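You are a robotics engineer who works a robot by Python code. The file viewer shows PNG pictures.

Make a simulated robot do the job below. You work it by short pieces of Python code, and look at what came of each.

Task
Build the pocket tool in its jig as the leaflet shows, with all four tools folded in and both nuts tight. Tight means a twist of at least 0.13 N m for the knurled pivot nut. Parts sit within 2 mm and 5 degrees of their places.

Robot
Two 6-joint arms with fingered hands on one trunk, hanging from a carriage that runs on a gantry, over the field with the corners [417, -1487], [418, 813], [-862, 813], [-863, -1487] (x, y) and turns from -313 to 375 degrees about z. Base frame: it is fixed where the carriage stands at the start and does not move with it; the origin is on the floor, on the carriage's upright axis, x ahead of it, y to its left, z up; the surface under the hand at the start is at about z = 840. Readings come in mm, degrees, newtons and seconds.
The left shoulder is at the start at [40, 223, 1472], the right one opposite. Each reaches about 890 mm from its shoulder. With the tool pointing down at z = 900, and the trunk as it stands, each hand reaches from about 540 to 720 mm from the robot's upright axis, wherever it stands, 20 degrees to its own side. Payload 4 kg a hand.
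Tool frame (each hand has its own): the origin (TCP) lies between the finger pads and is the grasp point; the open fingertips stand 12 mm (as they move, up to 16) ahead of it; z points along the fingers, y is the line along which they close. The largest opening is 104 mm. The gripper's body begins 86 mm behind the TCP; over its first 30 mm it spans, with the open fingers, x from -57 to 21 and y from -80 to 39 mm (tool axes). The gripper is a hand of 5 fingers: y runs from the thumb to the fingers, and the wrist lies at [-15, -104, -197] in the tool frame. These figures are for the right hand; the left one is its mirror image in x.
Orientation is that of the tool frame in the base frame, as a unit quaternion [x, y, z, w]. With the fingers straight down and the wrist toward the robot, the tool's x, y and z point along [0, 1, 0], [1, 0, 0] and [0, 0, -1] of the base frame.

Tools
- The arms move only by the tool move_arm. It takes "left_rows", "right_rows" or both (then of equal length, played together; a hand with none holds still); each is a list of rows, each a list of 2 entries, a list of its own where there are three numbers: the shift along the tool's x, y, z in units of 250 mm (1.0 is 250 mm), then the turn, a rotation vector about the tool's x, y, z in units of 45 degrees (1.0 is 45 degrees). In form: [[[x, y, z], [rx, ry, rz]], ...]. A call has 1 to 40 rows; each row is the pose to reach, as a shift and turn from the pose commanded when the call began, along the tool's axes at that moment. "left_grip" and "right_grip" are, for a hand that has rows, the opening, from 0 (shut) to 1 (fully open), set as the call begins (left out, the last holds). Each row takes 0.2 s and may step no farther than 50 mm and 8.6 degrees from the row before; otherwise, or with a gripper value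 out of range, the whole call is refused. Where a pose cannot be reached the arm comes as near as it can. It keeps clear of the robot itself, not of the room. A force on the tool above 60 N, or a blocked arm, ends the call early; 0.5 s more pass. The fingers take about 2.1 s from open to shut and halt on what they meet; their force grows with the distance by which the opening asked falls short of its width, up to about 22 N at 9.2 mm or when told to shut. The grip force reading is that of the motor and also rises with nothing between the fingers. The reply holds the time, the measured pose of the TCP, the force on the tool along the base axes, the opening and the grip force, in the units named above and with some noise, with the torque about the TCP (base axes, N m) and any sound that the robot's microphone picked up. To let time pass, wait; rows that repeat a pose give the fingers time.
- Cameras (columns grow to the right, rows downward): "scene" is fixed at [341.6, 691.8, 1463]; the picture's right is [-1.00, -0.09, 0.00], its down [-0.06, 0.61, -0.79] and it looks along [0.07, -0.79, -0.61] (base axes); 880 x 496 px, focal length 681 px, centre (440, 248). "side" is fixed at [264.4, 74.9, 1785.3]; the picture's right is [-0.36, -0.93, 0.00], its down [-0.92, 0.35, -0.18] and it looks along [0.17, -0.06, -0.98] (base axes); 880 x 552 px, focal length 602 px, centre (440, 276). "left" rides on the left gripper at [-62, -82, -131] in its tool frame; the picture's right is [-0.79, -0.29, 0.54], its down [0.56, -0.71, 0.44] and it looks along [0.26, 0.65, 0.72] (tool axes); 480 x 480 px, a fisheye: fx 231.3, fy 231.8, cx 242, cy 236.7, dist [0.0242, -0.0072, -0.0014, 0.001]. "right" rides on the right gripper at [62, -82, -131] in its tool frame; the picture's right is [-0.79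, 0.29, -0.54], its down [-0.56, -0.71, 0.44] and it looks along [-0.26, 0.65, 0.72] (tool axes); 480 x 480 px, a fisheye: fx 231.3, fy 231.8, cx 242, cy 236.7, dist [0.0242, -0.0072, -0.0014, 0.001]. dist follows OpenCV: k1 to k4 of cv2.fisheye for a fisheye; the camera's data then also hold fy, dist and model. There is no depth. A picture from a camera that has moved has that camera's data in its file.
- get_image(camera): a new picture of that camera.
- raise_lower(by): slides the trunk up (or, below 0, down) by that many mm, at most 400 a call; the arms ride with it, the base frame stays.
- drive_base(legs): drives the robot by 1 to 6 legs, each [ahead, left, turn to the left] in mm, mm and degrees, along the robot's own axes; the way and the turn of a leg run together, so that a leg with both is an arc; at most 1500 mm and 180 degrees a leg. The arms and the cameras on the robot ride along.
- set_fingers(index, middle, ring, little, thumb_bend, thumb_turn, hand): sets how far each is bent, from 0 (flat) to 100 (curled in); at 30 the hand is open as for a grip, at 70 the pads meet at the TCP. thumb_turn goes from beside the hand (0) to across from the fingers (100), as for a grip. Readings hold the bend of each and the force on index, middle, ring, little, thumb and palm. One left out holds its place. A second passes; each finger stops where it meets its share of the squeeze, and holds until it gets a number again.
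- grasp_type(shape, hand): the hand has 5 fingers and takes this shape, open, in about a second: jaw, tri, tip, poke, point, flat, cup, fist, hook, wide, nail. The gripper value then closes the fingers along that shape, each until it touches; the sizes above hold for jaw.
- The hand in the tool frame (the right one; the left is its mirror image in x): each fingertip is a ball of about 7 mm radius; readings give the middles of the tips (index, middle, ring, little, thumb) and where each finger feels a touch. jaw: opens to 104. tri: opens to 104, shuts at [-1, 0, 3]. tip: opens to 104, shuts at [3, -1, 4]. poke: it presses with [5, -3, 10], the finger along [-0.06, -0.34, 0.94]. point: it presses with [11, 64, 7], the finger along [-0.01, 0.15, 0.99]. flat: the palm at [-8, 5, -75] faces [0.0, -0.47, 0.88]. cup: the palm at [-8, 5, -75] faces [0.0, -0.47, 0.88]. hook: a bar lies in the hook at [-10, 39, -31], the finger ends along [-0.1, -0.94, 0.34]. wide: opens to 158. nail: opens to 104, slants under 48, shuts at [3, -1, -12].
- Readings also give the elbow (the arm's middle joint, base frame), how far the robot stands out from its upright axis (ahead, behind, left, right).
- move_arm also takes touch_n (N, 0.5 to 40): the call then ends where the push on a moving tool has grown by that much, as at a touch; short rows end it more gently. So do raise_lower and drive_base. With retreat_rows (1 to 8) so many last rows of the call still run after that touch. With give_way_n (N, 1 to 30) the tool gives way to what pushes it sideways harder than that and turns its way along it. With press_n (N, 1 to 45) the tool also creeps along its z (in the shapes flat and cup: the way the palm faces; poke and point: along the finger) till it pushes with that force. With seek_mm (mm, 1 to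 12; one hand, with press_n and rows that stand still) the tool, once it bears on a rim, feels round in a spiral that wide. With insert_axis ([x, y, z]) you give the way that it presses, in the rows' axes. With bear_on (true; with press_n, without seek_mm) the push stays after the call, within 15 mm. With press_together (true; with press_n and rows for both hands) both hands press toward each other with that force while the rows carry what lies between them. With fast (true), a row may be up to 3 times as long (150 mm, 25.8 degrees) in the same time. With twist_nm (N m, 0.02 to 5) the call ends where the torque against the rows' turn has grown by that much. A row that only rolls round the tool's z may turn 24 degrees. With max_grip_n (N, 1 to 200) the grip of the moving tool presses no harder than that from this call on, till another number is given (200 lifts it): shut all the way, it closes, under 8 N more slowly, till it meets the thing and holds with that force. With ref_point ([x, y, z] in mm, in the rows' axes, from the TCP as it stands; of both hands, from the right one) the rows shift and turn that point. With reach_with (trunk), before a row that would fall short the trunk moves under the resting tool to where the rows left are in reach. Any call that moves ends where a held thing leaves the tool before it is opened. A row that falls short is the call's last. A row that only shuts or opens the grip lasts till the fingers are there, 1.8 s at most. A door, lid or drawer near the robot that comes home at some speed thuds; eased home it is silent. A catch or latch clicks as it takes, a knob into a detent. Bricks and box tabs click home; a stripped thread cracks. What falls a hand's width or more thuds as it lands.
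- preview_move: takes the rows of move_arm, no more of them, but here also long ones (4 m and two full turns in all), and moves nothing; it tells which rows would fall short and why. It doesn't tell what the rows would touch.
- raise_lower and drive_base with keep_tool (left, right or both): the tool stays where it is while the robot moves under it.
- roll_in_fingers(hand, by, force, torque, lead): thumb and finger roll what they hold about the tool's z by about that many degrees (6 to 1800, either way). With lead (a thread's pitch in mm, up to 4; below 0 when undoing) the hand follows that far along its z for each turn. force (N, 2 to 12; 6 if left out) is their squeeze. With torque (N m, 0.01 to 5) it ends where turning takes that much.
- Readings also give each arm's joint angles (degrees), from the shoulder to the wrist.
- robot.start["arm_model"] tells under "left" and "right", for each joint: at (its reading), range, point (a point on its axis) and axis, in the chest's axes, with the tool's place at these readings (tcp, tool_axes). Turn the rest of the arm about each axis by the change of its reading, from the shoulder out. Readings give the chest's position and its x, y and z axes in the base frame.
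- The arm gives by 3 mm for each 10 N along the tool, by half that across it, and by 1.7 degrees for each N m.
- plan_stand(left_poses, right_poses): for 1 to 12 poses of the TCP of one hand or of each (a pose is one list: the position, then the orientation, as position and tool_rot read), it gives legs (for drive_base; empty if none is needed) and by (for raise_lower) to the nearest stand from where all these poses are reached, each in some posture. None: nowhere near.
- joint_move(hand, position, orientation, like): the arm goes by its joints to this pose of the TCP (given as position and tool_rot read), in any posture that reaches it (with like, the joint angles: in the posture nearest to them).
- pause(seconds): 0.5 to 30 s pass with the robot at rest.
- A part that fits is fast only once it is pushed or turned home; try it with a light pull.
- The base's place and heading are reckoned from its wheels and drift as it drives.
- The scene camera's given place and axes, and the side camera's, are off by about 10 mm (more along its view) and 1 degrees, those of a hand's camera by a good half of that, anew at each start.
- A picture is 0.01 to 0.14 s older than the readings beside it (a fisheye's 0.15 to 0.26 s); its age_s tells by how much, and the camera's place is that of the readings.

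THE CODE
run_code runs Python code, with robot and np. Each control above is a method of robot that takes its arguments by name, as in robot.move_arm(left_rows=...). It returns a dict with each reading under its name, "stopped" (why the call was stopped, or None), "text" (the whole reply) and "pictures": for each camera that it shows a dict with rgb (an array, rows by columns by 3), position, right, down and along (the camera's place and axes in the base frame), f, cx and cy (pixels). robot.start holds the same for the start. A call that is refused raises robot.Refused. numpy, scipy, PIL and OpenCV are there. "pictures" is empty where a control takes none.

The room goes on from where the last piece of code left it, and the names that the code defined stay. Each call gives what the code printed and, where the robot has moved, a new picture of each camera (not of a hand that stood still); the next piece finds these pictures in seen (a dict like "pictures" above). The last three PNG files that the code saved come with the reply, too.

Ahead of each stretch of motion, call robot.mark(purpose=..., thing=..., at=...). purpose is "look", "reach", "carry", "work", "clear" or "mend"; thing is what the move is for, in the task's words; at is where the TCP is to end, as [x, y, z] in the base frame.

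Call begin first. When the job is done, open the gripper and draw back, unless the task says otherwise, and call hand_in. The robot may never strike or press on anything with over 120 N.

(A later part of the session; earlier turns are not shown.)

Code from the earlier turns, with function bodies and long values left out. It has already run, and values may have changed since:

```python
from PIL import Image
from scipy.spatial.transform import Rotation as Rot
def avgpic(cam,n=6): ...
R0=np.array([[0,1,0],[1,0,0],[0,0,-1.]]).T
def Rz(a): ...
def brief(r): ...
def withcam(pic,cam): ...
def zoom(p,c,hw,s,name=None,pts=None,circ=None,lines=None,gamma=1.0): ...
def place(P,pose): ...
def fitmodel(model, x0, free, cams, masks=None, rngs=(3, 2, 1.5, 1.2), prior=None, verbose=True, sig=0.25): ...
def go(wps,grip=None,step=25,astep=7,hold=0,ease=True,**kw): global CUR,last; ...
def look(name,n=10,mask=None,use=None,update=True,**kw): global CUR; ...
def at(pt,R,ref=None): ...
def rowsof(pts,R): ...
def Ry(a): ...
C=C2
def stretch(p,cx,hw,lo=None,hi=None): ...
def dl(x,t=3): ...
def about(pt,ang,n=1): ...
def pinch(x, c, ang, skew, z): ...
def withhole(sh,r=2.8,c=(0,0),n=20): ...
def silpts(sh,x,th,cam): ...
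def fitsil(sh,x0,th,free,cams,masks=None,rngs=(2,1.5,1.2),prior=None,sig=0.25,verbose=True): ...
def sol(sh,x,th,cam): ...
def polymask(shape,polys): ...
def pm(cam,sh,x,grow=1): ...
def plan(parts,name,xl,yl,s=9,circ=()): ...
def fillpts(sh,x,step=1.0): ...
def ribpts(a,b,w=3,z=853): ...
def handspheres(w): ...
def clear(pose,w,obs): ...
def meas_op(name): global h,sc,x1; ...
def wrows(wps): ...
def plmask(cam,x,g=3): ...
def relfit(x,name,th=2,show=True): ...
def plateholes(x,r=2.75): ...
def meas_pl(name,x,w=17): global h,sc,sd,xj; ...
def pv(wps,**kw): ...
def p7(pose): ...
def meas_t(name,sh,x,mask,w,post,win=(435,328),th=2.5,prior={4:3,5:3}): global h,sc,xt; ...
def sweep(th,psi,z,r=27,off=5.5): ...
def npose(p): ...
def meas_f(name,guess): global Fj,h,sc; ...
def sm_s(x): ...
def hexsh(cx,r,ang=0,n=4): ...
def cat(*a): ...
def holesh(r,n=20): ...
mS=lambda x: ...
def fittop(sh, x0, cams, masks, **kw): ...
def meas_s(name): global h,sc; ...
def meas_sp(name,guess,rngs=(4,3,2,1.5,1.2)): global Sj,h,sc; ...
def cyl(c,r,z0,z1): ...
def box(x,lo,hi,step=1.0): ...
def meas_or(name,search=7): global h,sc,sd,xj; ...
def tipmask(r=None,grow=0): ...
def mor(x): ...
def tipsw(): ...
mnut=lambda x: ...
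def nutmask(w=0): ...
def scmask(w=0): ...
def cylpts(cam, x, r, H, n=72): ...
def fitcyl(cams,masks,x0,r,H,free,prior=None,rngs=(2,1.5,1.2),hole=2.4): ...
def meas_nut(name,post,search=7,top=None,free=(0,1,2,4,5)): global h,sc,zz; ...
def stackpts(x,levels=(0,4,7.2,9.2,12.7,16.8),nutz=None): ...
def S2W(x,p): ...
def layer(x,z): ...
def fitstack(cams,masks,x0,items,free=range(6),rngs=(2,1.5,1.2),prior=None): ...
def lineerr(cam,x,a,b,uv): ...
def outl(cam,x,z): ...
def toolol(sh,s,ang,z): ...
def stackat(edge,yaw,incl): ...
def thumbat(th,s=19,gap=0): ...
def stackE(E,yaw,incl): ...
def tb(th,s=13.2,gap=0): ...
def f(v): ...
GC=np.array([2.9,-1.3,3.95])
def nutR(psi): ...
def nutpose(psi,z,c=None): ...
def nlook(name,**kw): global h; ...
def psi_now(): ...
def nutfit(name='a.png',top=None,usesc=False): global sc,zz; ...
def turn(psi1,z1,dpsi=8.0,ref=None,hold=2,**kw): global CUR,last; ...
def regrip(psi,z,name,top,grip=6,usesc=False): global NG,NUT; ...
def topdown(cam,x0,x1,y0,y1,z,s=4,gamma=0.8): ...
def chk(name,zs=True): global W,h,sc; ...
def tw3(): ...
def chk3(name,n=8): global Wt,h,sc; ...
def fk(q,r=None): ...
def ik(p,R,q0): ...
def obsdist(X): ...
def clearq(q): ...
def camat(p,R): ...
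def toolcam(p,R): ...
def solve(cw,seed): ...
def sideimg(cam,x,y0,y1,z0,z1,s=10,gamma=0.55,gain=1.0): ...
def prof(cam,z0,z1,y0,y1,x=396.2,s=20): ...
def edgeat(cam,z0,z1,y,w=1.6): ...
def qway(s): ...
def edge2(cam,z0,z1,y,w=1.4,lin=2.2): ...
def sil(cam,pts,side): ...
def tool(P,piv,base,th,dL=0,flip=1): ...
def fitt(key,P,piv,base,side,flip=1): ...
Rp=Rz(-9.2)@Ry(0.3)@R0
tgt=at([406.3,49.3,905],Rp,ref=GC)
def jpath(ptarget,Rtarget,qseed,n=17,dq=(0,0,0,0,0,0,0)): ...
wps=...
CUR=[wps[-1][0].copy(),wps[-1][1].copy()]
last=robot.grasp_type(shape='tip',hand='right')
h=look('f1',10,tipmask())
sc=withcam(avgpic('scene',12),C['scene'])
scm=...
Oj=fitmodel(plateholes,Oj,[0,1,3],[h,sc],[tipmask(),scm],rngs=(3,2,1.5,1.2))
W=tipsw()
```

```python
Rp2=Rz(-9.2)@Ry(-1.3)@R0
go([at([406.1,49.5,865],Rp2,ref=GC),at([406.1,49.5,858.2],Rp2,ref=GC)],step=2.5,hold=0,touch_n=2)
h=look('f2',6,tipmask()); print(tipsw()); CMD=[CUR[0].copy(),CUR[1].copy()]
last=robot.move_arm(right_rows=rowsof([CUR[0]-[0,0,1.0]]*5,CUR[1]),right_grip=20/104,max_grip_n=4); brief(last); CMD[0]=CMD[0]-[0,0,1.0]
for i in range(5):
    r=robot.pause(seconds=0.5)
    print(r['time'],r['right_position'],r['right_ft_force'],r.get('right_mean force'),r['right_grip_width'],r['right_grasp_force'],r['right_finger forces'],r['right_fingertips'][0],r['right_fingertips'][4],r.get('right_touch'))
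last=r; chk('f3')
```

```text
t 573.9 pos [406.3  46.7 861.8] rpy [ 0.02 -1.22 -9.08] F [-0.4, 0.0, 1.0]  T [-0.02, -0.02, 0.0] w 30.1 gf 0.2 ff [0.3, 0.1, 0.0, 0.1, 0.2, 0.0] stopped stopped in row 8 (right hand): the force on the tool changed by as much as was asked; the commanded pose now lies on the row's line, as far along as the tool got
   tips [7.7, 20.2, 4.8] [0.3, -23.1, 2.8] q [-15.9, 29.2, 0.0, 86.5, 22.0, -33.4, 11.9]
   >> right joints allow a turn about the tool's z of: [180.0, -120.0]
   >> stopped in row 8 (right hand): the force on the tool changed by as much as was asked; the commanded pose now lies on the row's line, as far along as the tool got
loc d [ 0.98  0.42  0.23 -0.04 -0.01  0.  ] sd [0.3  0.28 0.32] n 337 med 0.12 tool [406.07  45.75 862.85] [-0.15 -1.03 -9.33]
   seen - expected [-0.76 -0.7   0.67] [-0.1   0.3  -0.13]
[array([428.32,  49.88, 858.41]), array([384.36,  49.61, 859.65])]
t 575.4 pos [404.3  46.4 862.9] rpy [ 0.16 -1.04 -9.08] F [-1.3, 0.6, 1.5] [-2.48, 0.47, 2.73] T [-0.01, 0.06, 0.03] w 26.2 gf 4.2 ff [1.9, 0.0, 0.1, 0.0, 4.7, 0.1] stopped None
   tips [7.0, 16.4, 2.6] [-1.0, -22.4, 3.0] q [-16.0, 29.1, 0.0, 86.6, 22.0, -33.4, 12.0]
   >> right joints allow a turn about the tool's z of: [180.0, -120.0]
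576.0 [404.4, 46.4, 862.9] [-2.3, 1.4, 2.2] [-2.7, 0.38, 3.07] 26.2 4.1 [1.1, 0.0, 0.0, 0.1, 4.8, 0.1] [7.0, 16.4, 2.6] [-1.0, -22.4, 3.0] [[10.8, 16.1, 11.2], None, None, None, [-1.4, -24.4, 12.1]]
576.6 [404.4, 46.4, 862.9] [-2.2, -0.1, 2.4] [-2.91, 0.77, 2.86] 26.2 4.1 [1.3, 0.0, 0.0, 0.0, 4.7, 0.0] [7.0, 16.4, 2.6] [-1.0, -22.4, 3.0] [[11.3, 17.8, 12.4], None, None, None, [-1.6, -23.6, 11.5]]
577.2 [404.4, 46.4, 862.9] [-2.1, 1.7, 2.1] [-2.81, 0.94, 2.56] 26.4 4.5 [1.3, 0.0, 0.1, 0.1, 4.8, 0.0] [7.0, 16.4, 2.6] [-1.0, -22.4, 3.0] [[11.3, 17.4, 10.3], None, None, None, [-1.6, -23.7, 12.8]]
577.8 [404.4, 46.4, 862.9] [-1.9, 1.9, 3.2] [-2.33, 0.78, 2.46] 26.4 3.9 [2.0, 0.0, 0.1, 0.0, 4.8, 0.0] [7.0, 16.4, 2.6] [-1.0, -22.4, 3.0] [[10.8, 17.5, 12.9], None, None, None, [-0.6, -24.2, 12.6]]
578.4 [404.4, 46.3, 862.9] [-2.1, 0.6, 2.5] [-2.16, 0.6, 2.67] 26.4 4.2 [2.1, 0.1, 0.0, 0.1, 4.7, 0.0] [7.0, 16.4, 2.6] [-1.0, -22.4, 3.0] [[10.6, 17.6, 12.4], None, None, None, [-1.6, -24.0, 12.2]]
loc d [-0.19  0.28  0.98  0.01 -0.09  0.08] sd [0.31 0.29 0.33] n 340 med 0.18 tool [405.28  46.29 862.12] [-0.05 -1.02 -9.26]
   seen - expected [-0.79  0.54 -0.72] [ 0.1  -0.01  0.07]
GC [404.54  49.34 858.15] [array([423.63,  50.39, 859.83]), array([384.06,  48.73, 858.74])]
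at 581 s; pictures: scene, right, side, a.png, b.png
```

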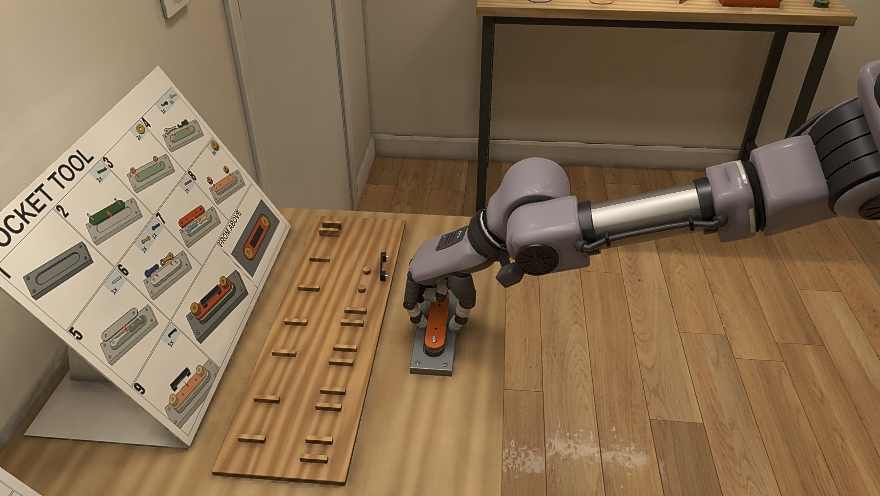

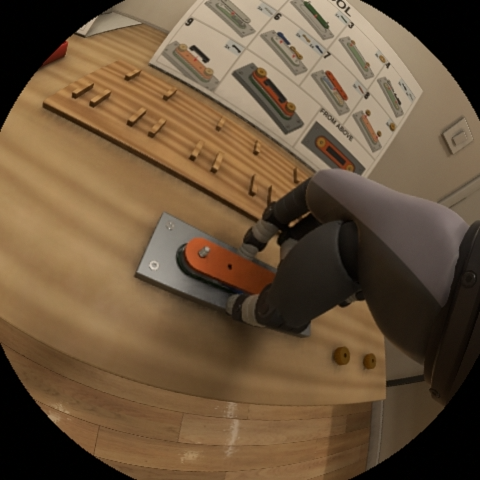

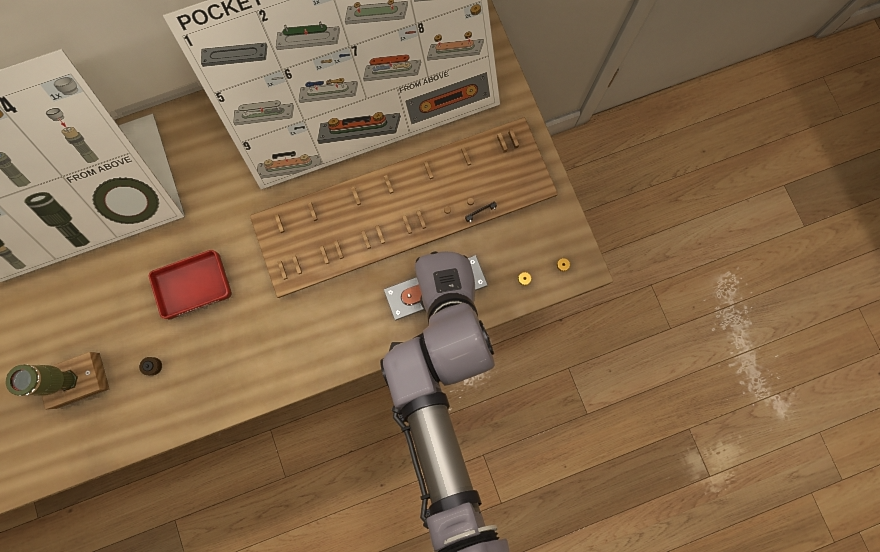

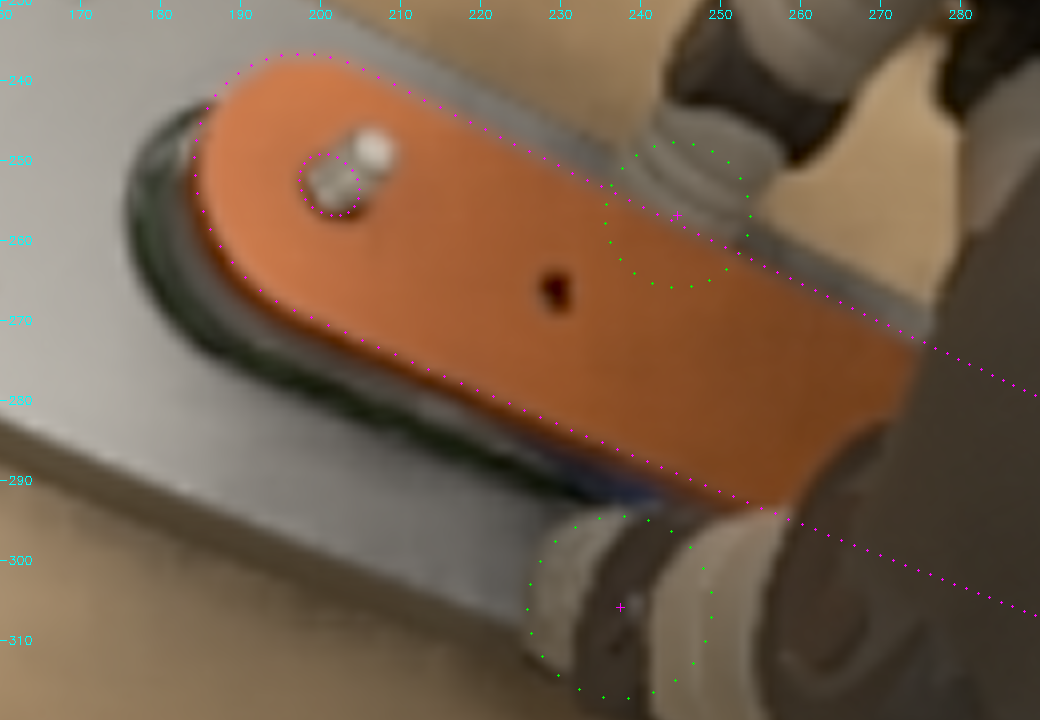

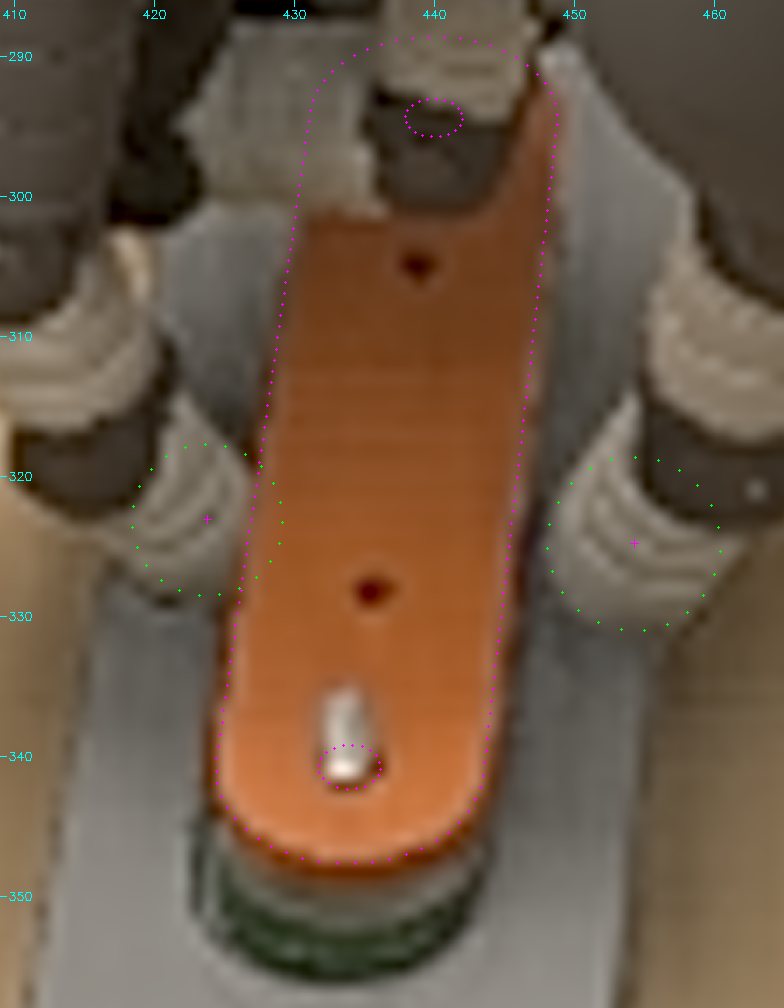

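```python
h1=look('f4',6,tipmask(),update=False)
CUR=[CMD[0].copy(),CMD[1].copy()]
go([(CUR[0]+[1.5,0,3.5],CUR[1])],step=3,grip=30/104,hold=2,max_grip_n=200)
h=look('f5',12,tipmask()); print(tipsw())
sc=withcam(avgpic('scene',16),C['scene'])
Oj=fitmodel(plateholes,Oj,[0,1,3],[h,sc],[tipmask(),scm],rngs=(3,2,1.5,1.2))
a=zoom(h1,(225,280),(50,25),10,gamma=0.55); b=zoom(h,(225,280),(50,25),10,gamma=0.55); Image.fromarray(np.vstack([a,b])).save('a.png')
zoom(sc,(437,320),(28,36),14,'b.png',gamma=0.6)
```

```text
loc d [-0.23  0.25  0.92  0.01 -0.09  0.08] sd [0.31 0.29 0.33] n 341 med 0.18 tool [405.3   46.27 862.17] [-0.05 -1.04 -9.26]
   seen - expected [ 0.02 -0.02  0.05] [ 0.   -0.01  0.  ]
t 586.4 pos [408.3  47.3 864.7] rpy [ 0.02 -1.22 -9.08] F [0.5, -0.3, 0.0] [-0.07, 0.4, -0.27] T [0.02, 0.02, 0.0] w 28.0 gf 0.1 ff [0.1, 0.0, 0.0, 0.0, 0.0, 0.1] stopped None
   tips [7.3, 21.1, 4.4] [-0.1, -23.2, 3.2] q [-15.8, 29.2, 0.0, 86.9, 21.8, -33.8, 12.1]
   >> right joints allow a turn about the tool's z of: [180.0, -120.0]
loc d [ 0.95 -0.14 -0.5  -0.02 -0.04  0.01] sd [0.29 0.29 0.32] n 341 med 0.13 tool [408.16  46.58 865.03] [-0.2  -1.14 -9.28]
   seen - expected [ 0.59  0.83 -0.32] [-0.07 -0.1   0.05]
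[array([431.23,  50.19, 861.04]), array([386.3 ,  50.04, 861.39])]
fit [407.19  41.68 865.09  90.33   0.     0.    88.14  11.96] sd [0.07 0.08 0.12] [(89, 0.23), (107, 0.18)]
at 586 s; pictures: scene, side, a.png, b.png
```

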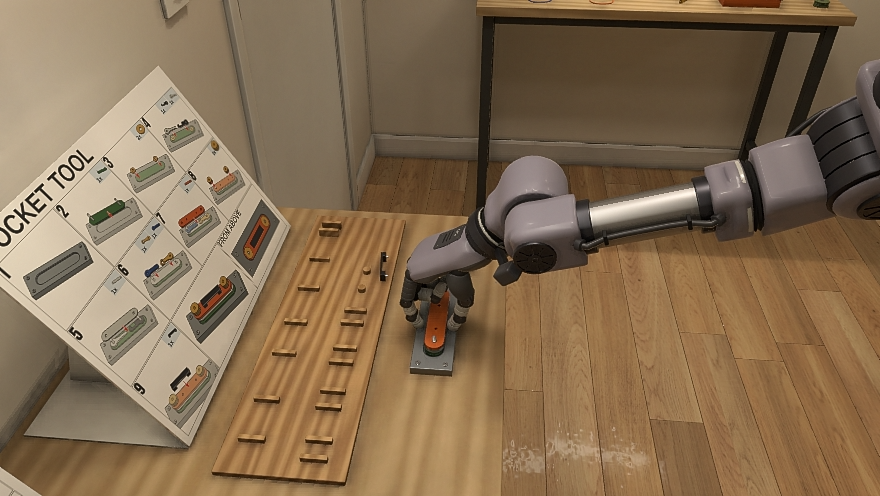

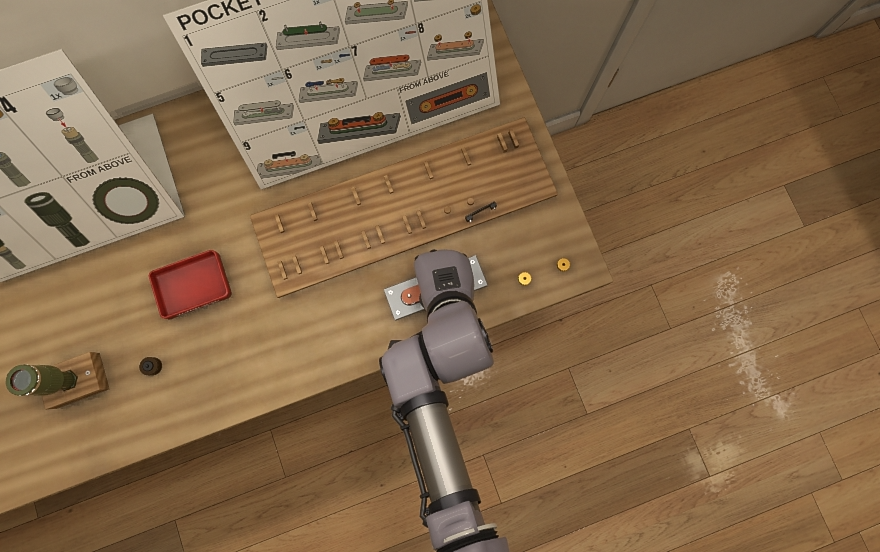

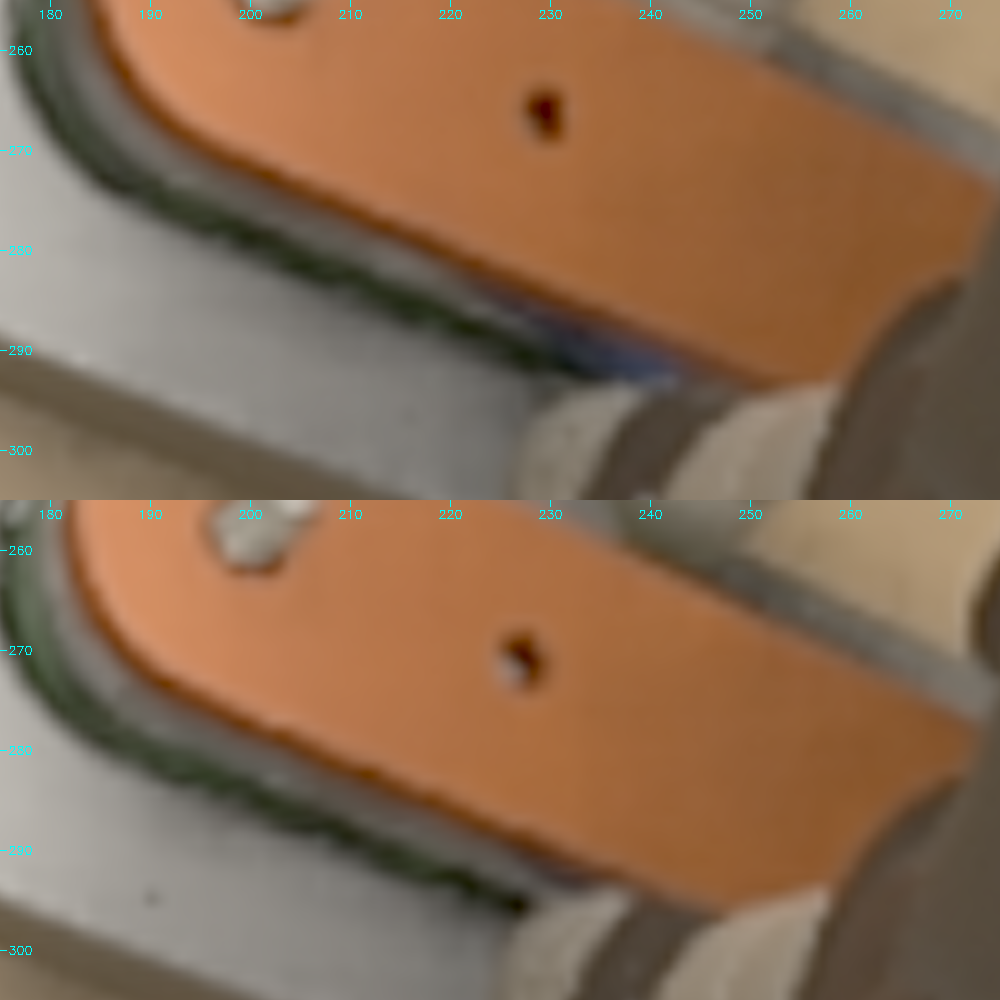

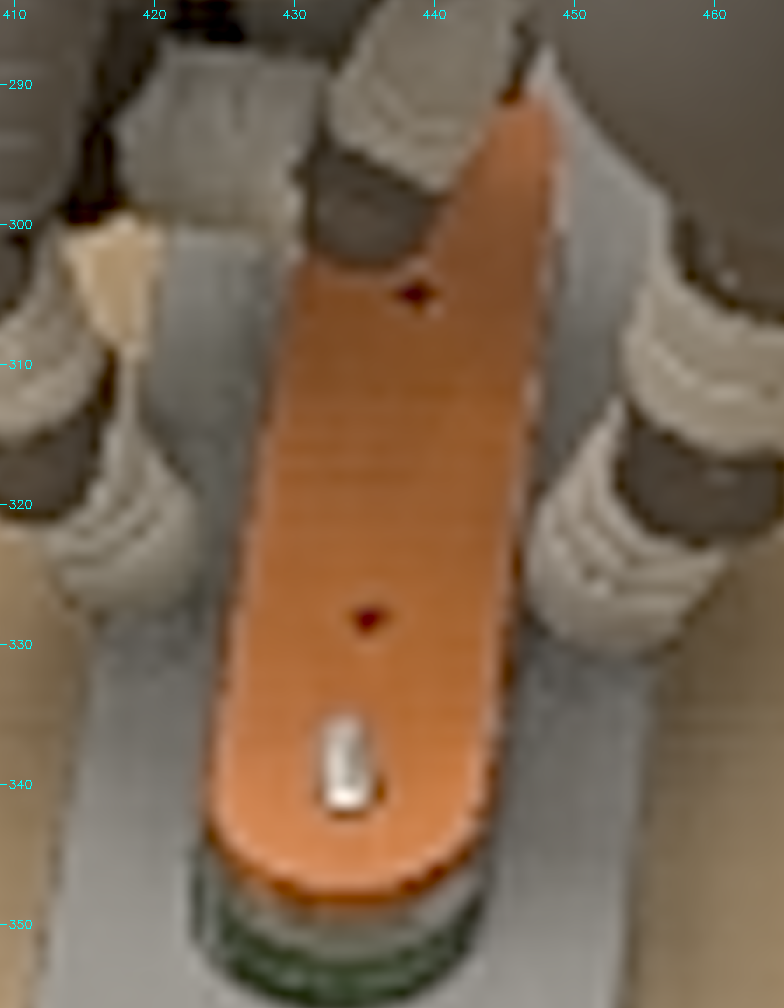

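```python
def thumbw(): return tipsw()[1]
t0=thumbw(); 
# open wider while shifting the hand so that the thumb stays where it is
go([(CUR[0]+[5.5,0,0.3],CUR[1])],step=1.5,grip=46/104,hold=2)
h=look('f6',6,tipmask()); print(tipsw())
ims=[]
def peek():
    global sc
    sc=withcam(avgpic('scene',8),C['scene']); W=tipsw()
    ims.append(zoom(sc,(437,326),(26,34),7,gamma=0.6,circ=[(W[1],8)],lines=[place(plateholes(Oj)[0],Oj)]))
peek()
t1=thumbw(); d=np.array([389.5,50.0,860.5])-t1; print(d)
go([(CUR[0]+d,CUR[1])],step=1.5,hold=2); h=look('f7',6,tipmask()); print(tipsw()); peek()
go([(CUR[0]+[2.0,0,0],CUR[1])],step=1.0,hold=2); h=look('f8',6,tipmask()); print(tipsw()); peek()
Image.fromarray(np.hstack(ims)).save('b.png')
zoom(h,(225,280),(60,40),8,'a.png',gamma=0.55,lines=[place(plateholes(Oj)[0],Oj)])
```

```text
t 588.6 pos [411.7  47.6 865.8] rpy [ 0.   -1.06 -9.24] F [-0.5, -0.2, -0.2] [-0.01, -0.26, -0.05] T [-0.03, -0.02, 0.03] w 44.1 gf 0.0 ff [0.1, 0.1, 0.0, 0.0, 0.0, 0.0] stopped None
   tips [8.8, 28.7, 3.7] [0.2, -30.3, 3.3] q [-15.1, 29.0, 0.0, 86.6, 21.9, -34.2, 11.8]
   >> right joints allow a turn about the tool's z of: [180.0, -120.0]
loc d [ 0.18 -0.68 -0.29  0.01 -0.05  0.01] sd [0.3  0.29 0.29] n 351 med 0.13 tool [411.96  46.91 865.46] [-0.11 -0.99 -9.31]
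   seen - expected [-1.69  0.32  0.13] [ 0.12  0.13 -0.02]
[array([442.76,  50.77, 862.26]), array([383.14,  51.82, 861.65])]
[ 6.36 -1.82 -1.15]
t 590.3 pos [419.9  45.9 864.4] rpy [ 0.   -1.06 -9.17] F [-0.2, -0.4, 0.7] [-0.27, 0.54, 0.08] T [-0.02, 0.04, 0.0] w 44.5 gf 0.0 ff [0.0, 0.1, 0.1, 0.1, 0.1, 0.1] stopped None
   tips [8.8, 28.7, 3.7] [-0.4, -32.0, 2.7] q [-13.5, 28.7, 0.0, 85.1, 22.7, -34.5, 10.4]
   >> right joints allow a turn about the tool's z of: [170.0, -110.0]
loc d [-0.96 -0.25 -0.18 -0.   -0.02 -0.02] sd [0.29 0.28 0.26] n 357 med 0.13 tool [419.25  44.31 863.98] [-0.15 -0.97 -9.32]
   seen - expected [ 0.92 -0.77 -0.33] [-0.03  0.02 -0.02]
[array([450.04,  48.16, 860.76]), array([388.64,  48.92, 860.75])]
t 593.9 pos [420.4  43.9 863.1] rpy [ 0.   -1.06 -9.17] F [-0.5, -0.4, 1.1] [-0.5, -0.08, 0.6] T [0.01, 0.02, 0.01] w 44.8 gf 0.1 ff [0.0, 0.1, 0.0, 0.0, 0.1, 0.0] stopped None
   tips [8.8, 28.7, 3.7] [-0.4, -32.0, 2.7] q [-13.2, 28.7, 0.0, 84.9, 22.7, -34.6, 10.3]
   >> right joints allow a turn about the tool's z of: [170.0, -110.0]
loc d [ 0.57  0.38  0.5   0.05 -0.06 -0.04] sd [0.28 0.27 0.26] n 360 med 0.13 tool [420.54  44.32 864.19] [-0.13 -0.93 -9.29]
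   seen - expected [-0.71  0.02  0.21] [0.03 0.04 0.04]
[array([451.32,  48.2 , 860.96]), array([389.92,  48.92, 860.98])]
at 595 s; pictures: scene, right, side, b.png, a.png
```

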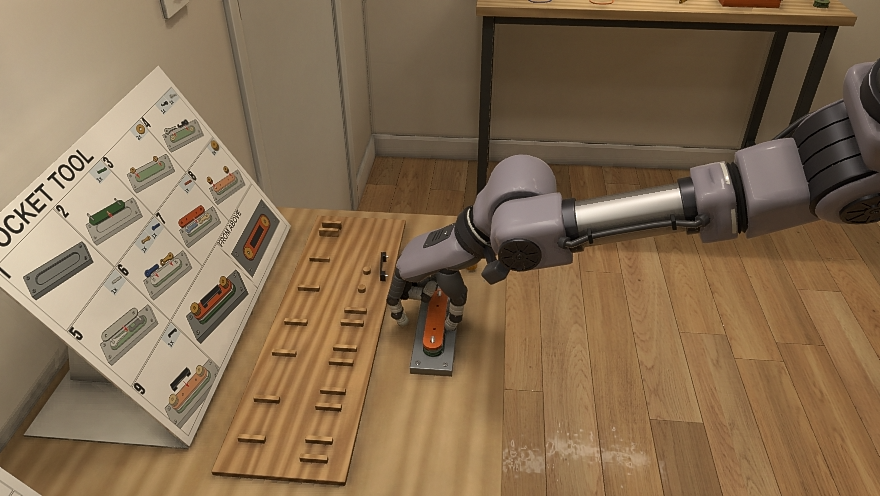

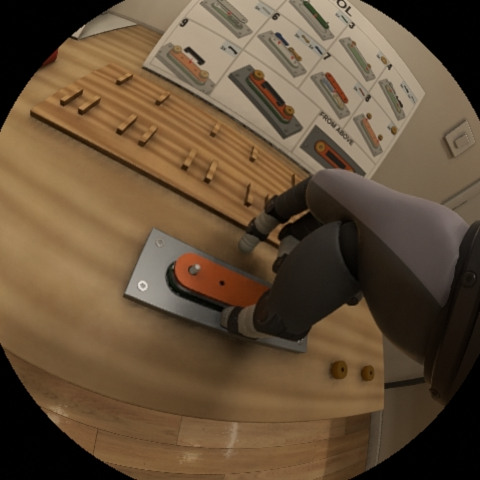

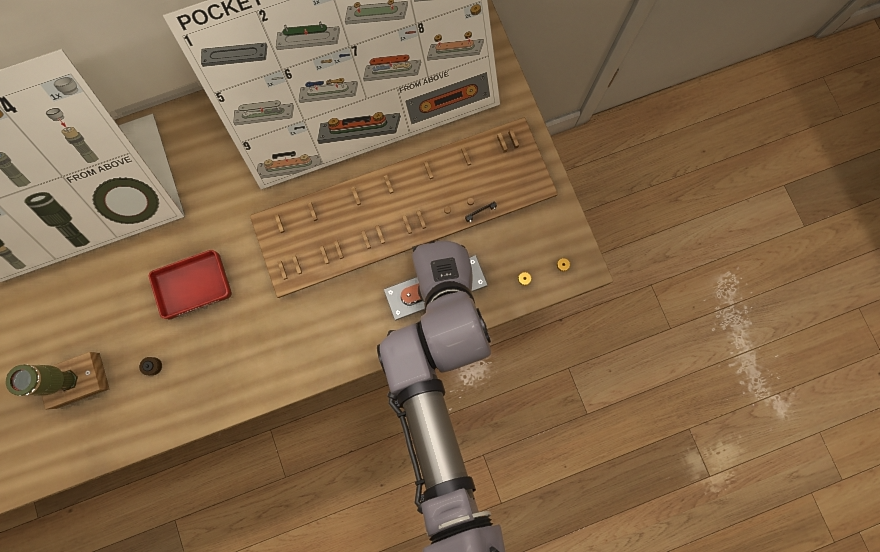

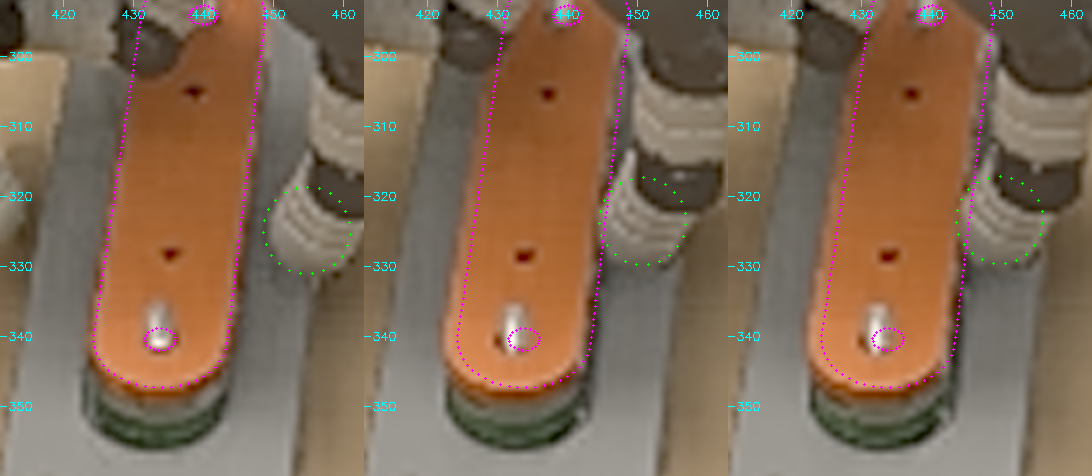

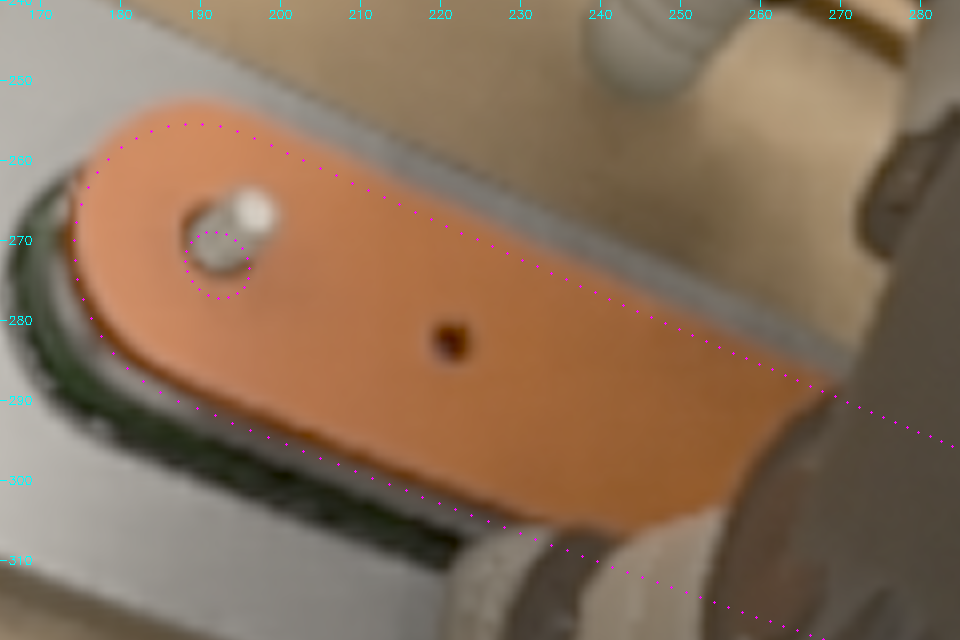

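```python
Oj=fitmodel(plateholes,Oj+[1.8,0.4,0,0,0,0,0,0],[0,1,3],[h,sc],[tipmask(),scm],rngs=(2,1.5,1.2))
ims=[]
for k in range(2):
    go([(CUR[0]+[2.0,0.3,0],CUR[1])],step=1.0,hold=3); print(last.get('right_touch')); h=look('f9%d'%k,6,tipmask()); print(tipsw()); peek()
Image.fromarray(np.hstack(ims)).save('b.png')
zoom(h,(225,280),(60,40),8,'a.png',gamma=0.55,lines=[place(plateholes(Oj)[0],Oj)])
```

```text
fit [409.05  42.2  865.09  90.14   0.     0.    88.14  11.96] sd [0.06 0.08 0.11] [(100, 0.15), (110, 0.25)]
t 596.1 pos [422.9  46.5 863.9] rpy [ 0.   -1.06 -9.17] F [-1.7, -0.4, 1.6] [-1.44, -0.36, 0.68] T [0.03, 0.06, 0.04] w 44.9 gf 0.0 ff [0.1, 0.0, 0.0, 0.0, 0.1, 0.0] stopped None
   tips [8.8, 28.7, 3.7] [0.3, -33.6, 2.3] q [-13.0, 28.5, 0.0, 84.9, 22.6, -34.8, 10.3]
   >> right joints allow a turn about the tool's z of: [170.0, -110.0]
None
loc d [-0.05  0.36 -0.21 -0.03 -0.02  0.11] sd [0.28 0.28 0.25] n 364 med 0.14 tool [421.94  45.45 864.22] [-0.1  -0.98 -9.3 ]
   seen - expected [-0.59  0.83  0.03] [ 0.02 -0.05 -0.01]
[array([452.73,  49.32, 861.01]), array([389.86,  51.  , 861.36])]
t 600.3 pos [424.3  47.  864.5] rpy [ 0.   -1.06 -9.17] F [-1.5, -0.3, 1.1] [-1.64, 0.26, 1.06] T [0.03, 0.03, 0.03] w 45.7 gf 0.1 ff [0.0, 0.0, 0.0, 0.0, 0.0, 0.0] stopped None
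   tips [8.8, 28.7, 3.7] [-1.1, -34.2, 3.0] q [-12.6, 28.4, 0.0, 84.8, 22.6, -35.1, 10.1]
   >> right joints allow a turn about the tool's z of: [170.0, -100.0]
None
loc d [-0.25  0.62  1.78 -0.   -0.01  0.06] sd [0.28 0.26 0.22] n 380 med 0.12 tool [424.28  45.54 865.1 ] [-0.15 -0.91 -9.26]
   seen - expected [ 0.34 -0.21  0.88] [-0.03  0.08  0.04]
[array([455.06,  49.42, 861.85]), array([391.38,  49.78, 861.58])]
at 603 s; pictures: scene, right, side, b.png, a.png
```

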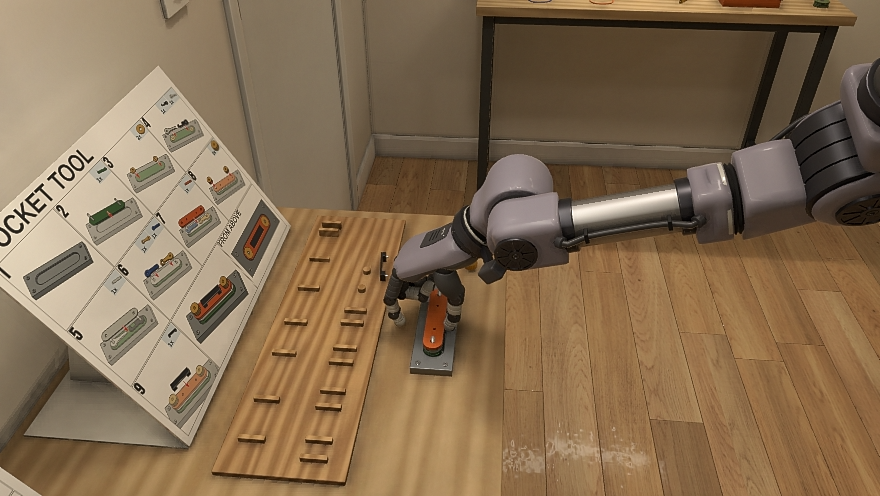

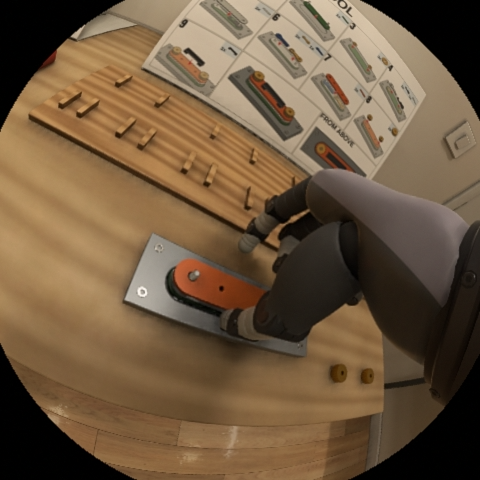

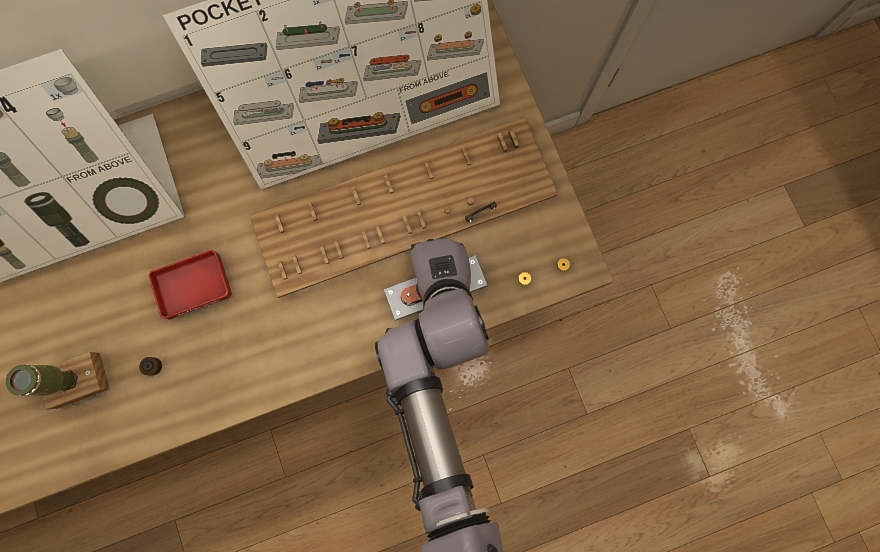

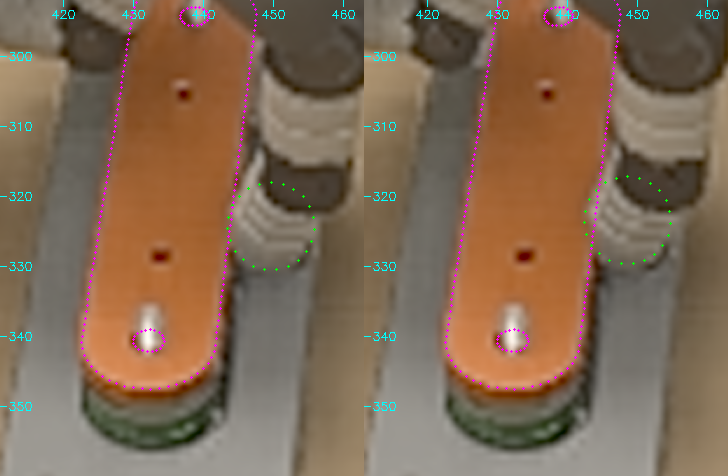

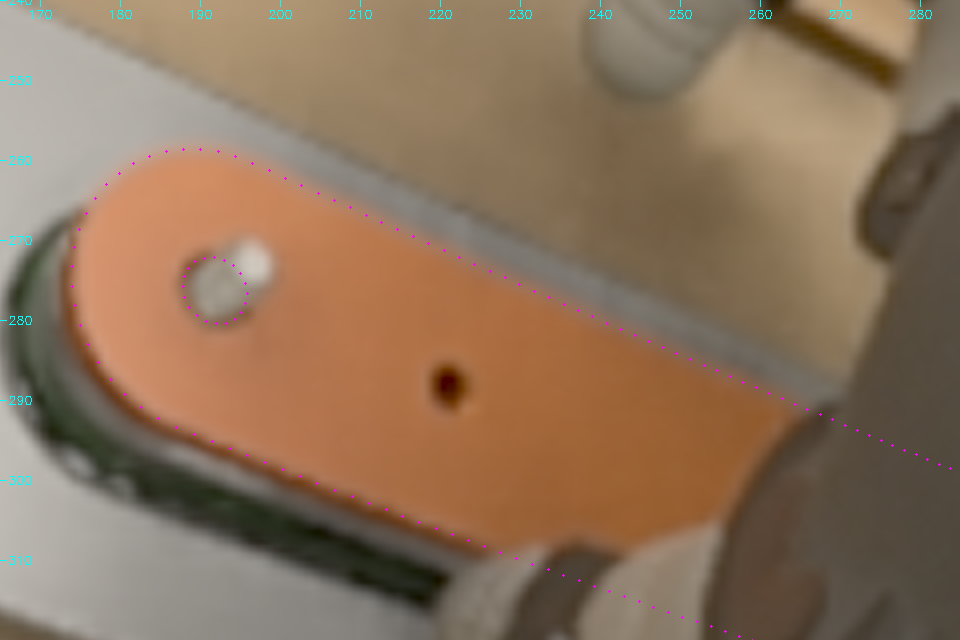

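```python
ims=[]
for k in range(2):
    go([(CUR[0]+[2.5,0,-0.8],CUR[1])],step=1.0,hold=3); print(last.get('right_touch')); h=look('f10%d'%k,4,tipmask()); print(tipsw()); peek()
    x_=fitmodel(plateholes,Oj,[0,1,3],[h],[tipmask()],rngs=(3,2,1.5))
    if x_[0]>Oj[0]+1.5: break
Image.fromarray(np.hstack(ims)).save('b.png')
zoom(h,(225,285),(60,40),8,'a.png',gamma=0.55,lines=[place(plateholes(Oj)[0],Oj)])
```

```text
t 607.2 pos [429.3  44.8 864.6] rpy [ 0.   -1.06 -9.17] F [0.1, 1.6, 4.6] [-2.31, 0.4, 2.95] T [0.02, 0.13, 0.03] w 45.6 gf 0.0 ff [0.0, 0.0, 0.0, 0.0, 3.7, 0.0] stopped None
   tips [8.8, 28.7, 3.7] [-0.4, -32.0, 2.8] q [-11.7, 28.2, 0.0, 84.2, 22.8, -35.4, 9.6]
   >> right joints allow a turn about the tool's z of: [160.0, -100.0]
[None, None, None, None, [-1.4, -31.0, 6.5]]
loc d [-0.15  1.05  0.84 -0.01 -0.03  0.02] sd [0.28 0.26 0.22] n 367 med 0.15 tool [429.08  45.35 864.7 ] [-0.01 -0.91 -9.23]
   seen - expected [ 2.31 -0.18  0.4 ] [ 0.13 -0.02  0.04]
[array([459.87,  49.27, 861.47]), array([398.46,  49.92, 861.41])]
fit [406.41  42.25 865.09  86.16   0.     0.    88.14  11.96] sd [0.23 0.1  0.36] [(69, 0.54)]
t 609.4 pos [430.7  45.6 865.3] rpy [ 0.08 -0.97 -9.25] F [-2.0, 1.0, 5.3] [-0.9, 0.14, 4.95] T [-0.02, 0.19, -0.02] w 46.1 gf 0.0 ff [0.0, 0.1, 0.0, 0.0, 4.2, 0.1] stopped None
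   tips [8.8, 28.7, 3.7] [-0.4, -32.0, 2.8] q [-11.3, 28.1, 0.0, 83.8, 22.9, -35.6, 9.3]
   >> right joints allow a turn about the tool's z of: [160.0, -100.0]
[None, None, None, None, [-0.6, -31.4, 5.8]]
loc d [-0.28 -0.16  0.61 -0.05  0.01 -0.03] sd [0.27 0.24 0.18] n 381 med 0.15 tool [431.02  44.81 864.36] [-0.06 -0.91 -9.26]
   seen - expected [-0.56 -0.54  0.46] [-0.05  0.01 -0.04]
[array([461.8 ,  48.7 , 861.12]), array([400.4 ,  49.4 , 861.07])]
fit [410.68  41.81 865.09  91.64   0.     0.    88.14  11.96] sd [0.26 0.1  0.39] [(61, 0.48)]
at 611 s; pictures: scene, right, side, b.png, a.png
```

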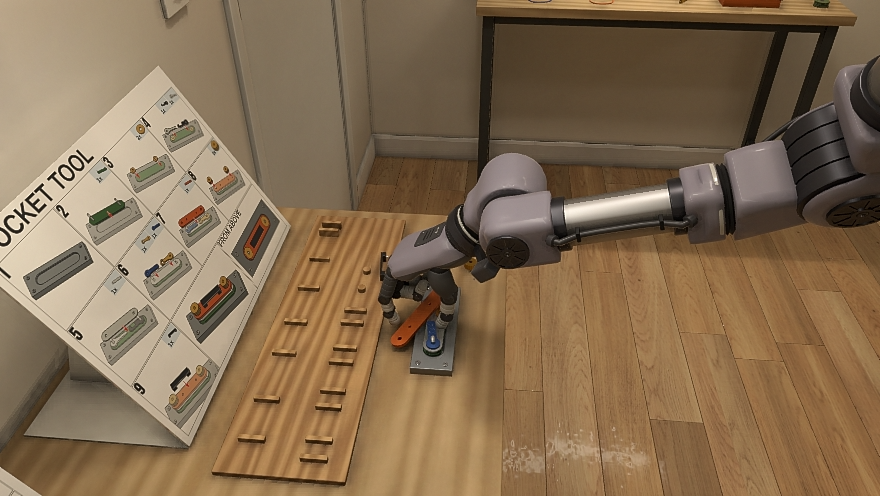

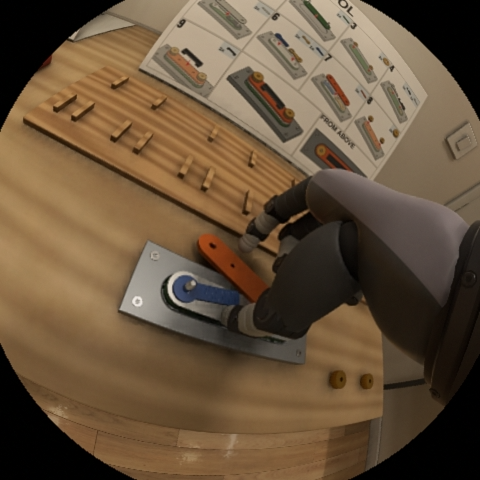

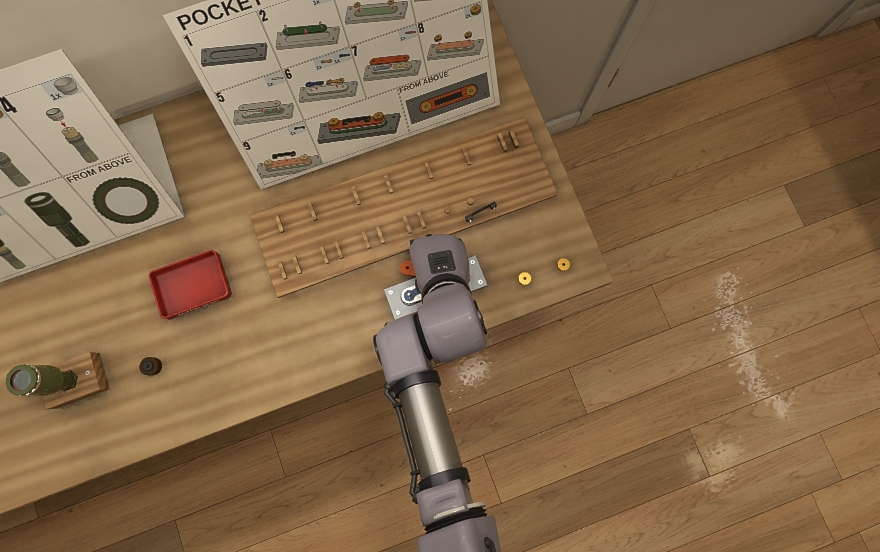

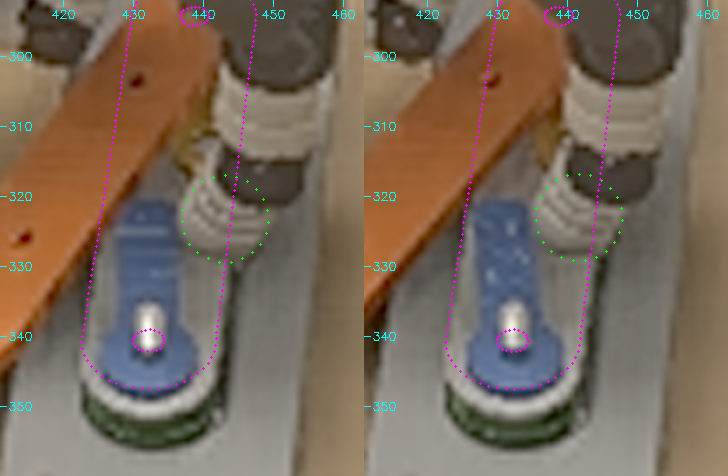

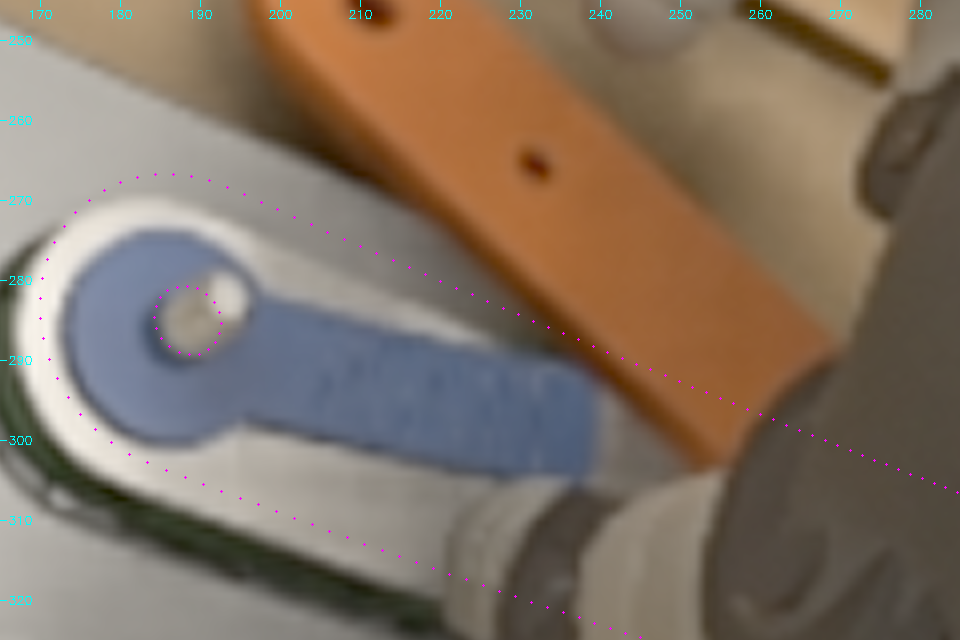

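```python
robot.mark(purpose='clear',thing='orange scale (came off the left post)',at=[431,45,900])
go([(CUR[0]+[0,0,12],CUR[1]),(CUR[0]+[-8,-10,45],CUR[1])],step=5,hold=2)
h=look('g1',16,tipmask()); sc=withcam(avgpic('scene',24),C['scene']); sd=withcam(avgpic('side',16),C['side'])
zoom(h,(225,275),(70,55),8,'a.png',gamma=0.65)
zoom(sc,(425,318),(42,42),12,'b.png',gamma=0.65)
```

```text
t 613.3 pos [422.7  37.4 906.7] rpy [-0.07 -1.14 -9.33] F [0.2, -0.7, 0.7] [-0.43, 0.25, 0.5] T [-0.01, -0.03, 0.01] w 45.4 gf 0.2 ff [0.0, 0.0, 0.0, 0.1, 0.1, 0.1] stopped None
   tips [8.8, 28.7, 3.7] [-0.4, -32.0, 2.8] q [-16.6, 34.4, 0.0, 93.0, 23.6, -38.7, 16.3]
   >> right joints allow a turn about the tool's z of: [180.0, -160.0]
loc d [ 0.05 -1.07  0.24  0.04 -0.05  0.02] sd [0.36 0.36 0.27] n 404 med 0.15 tool [422.26  35.69 907.42] [-0.03 -1.01 -9.29]
   seen - expected [-0.76  0.88 -1.94] [ 0.02 -0.1  -0.03]
at 613 s; pictures: scene, right, side, a.png, b.png
```

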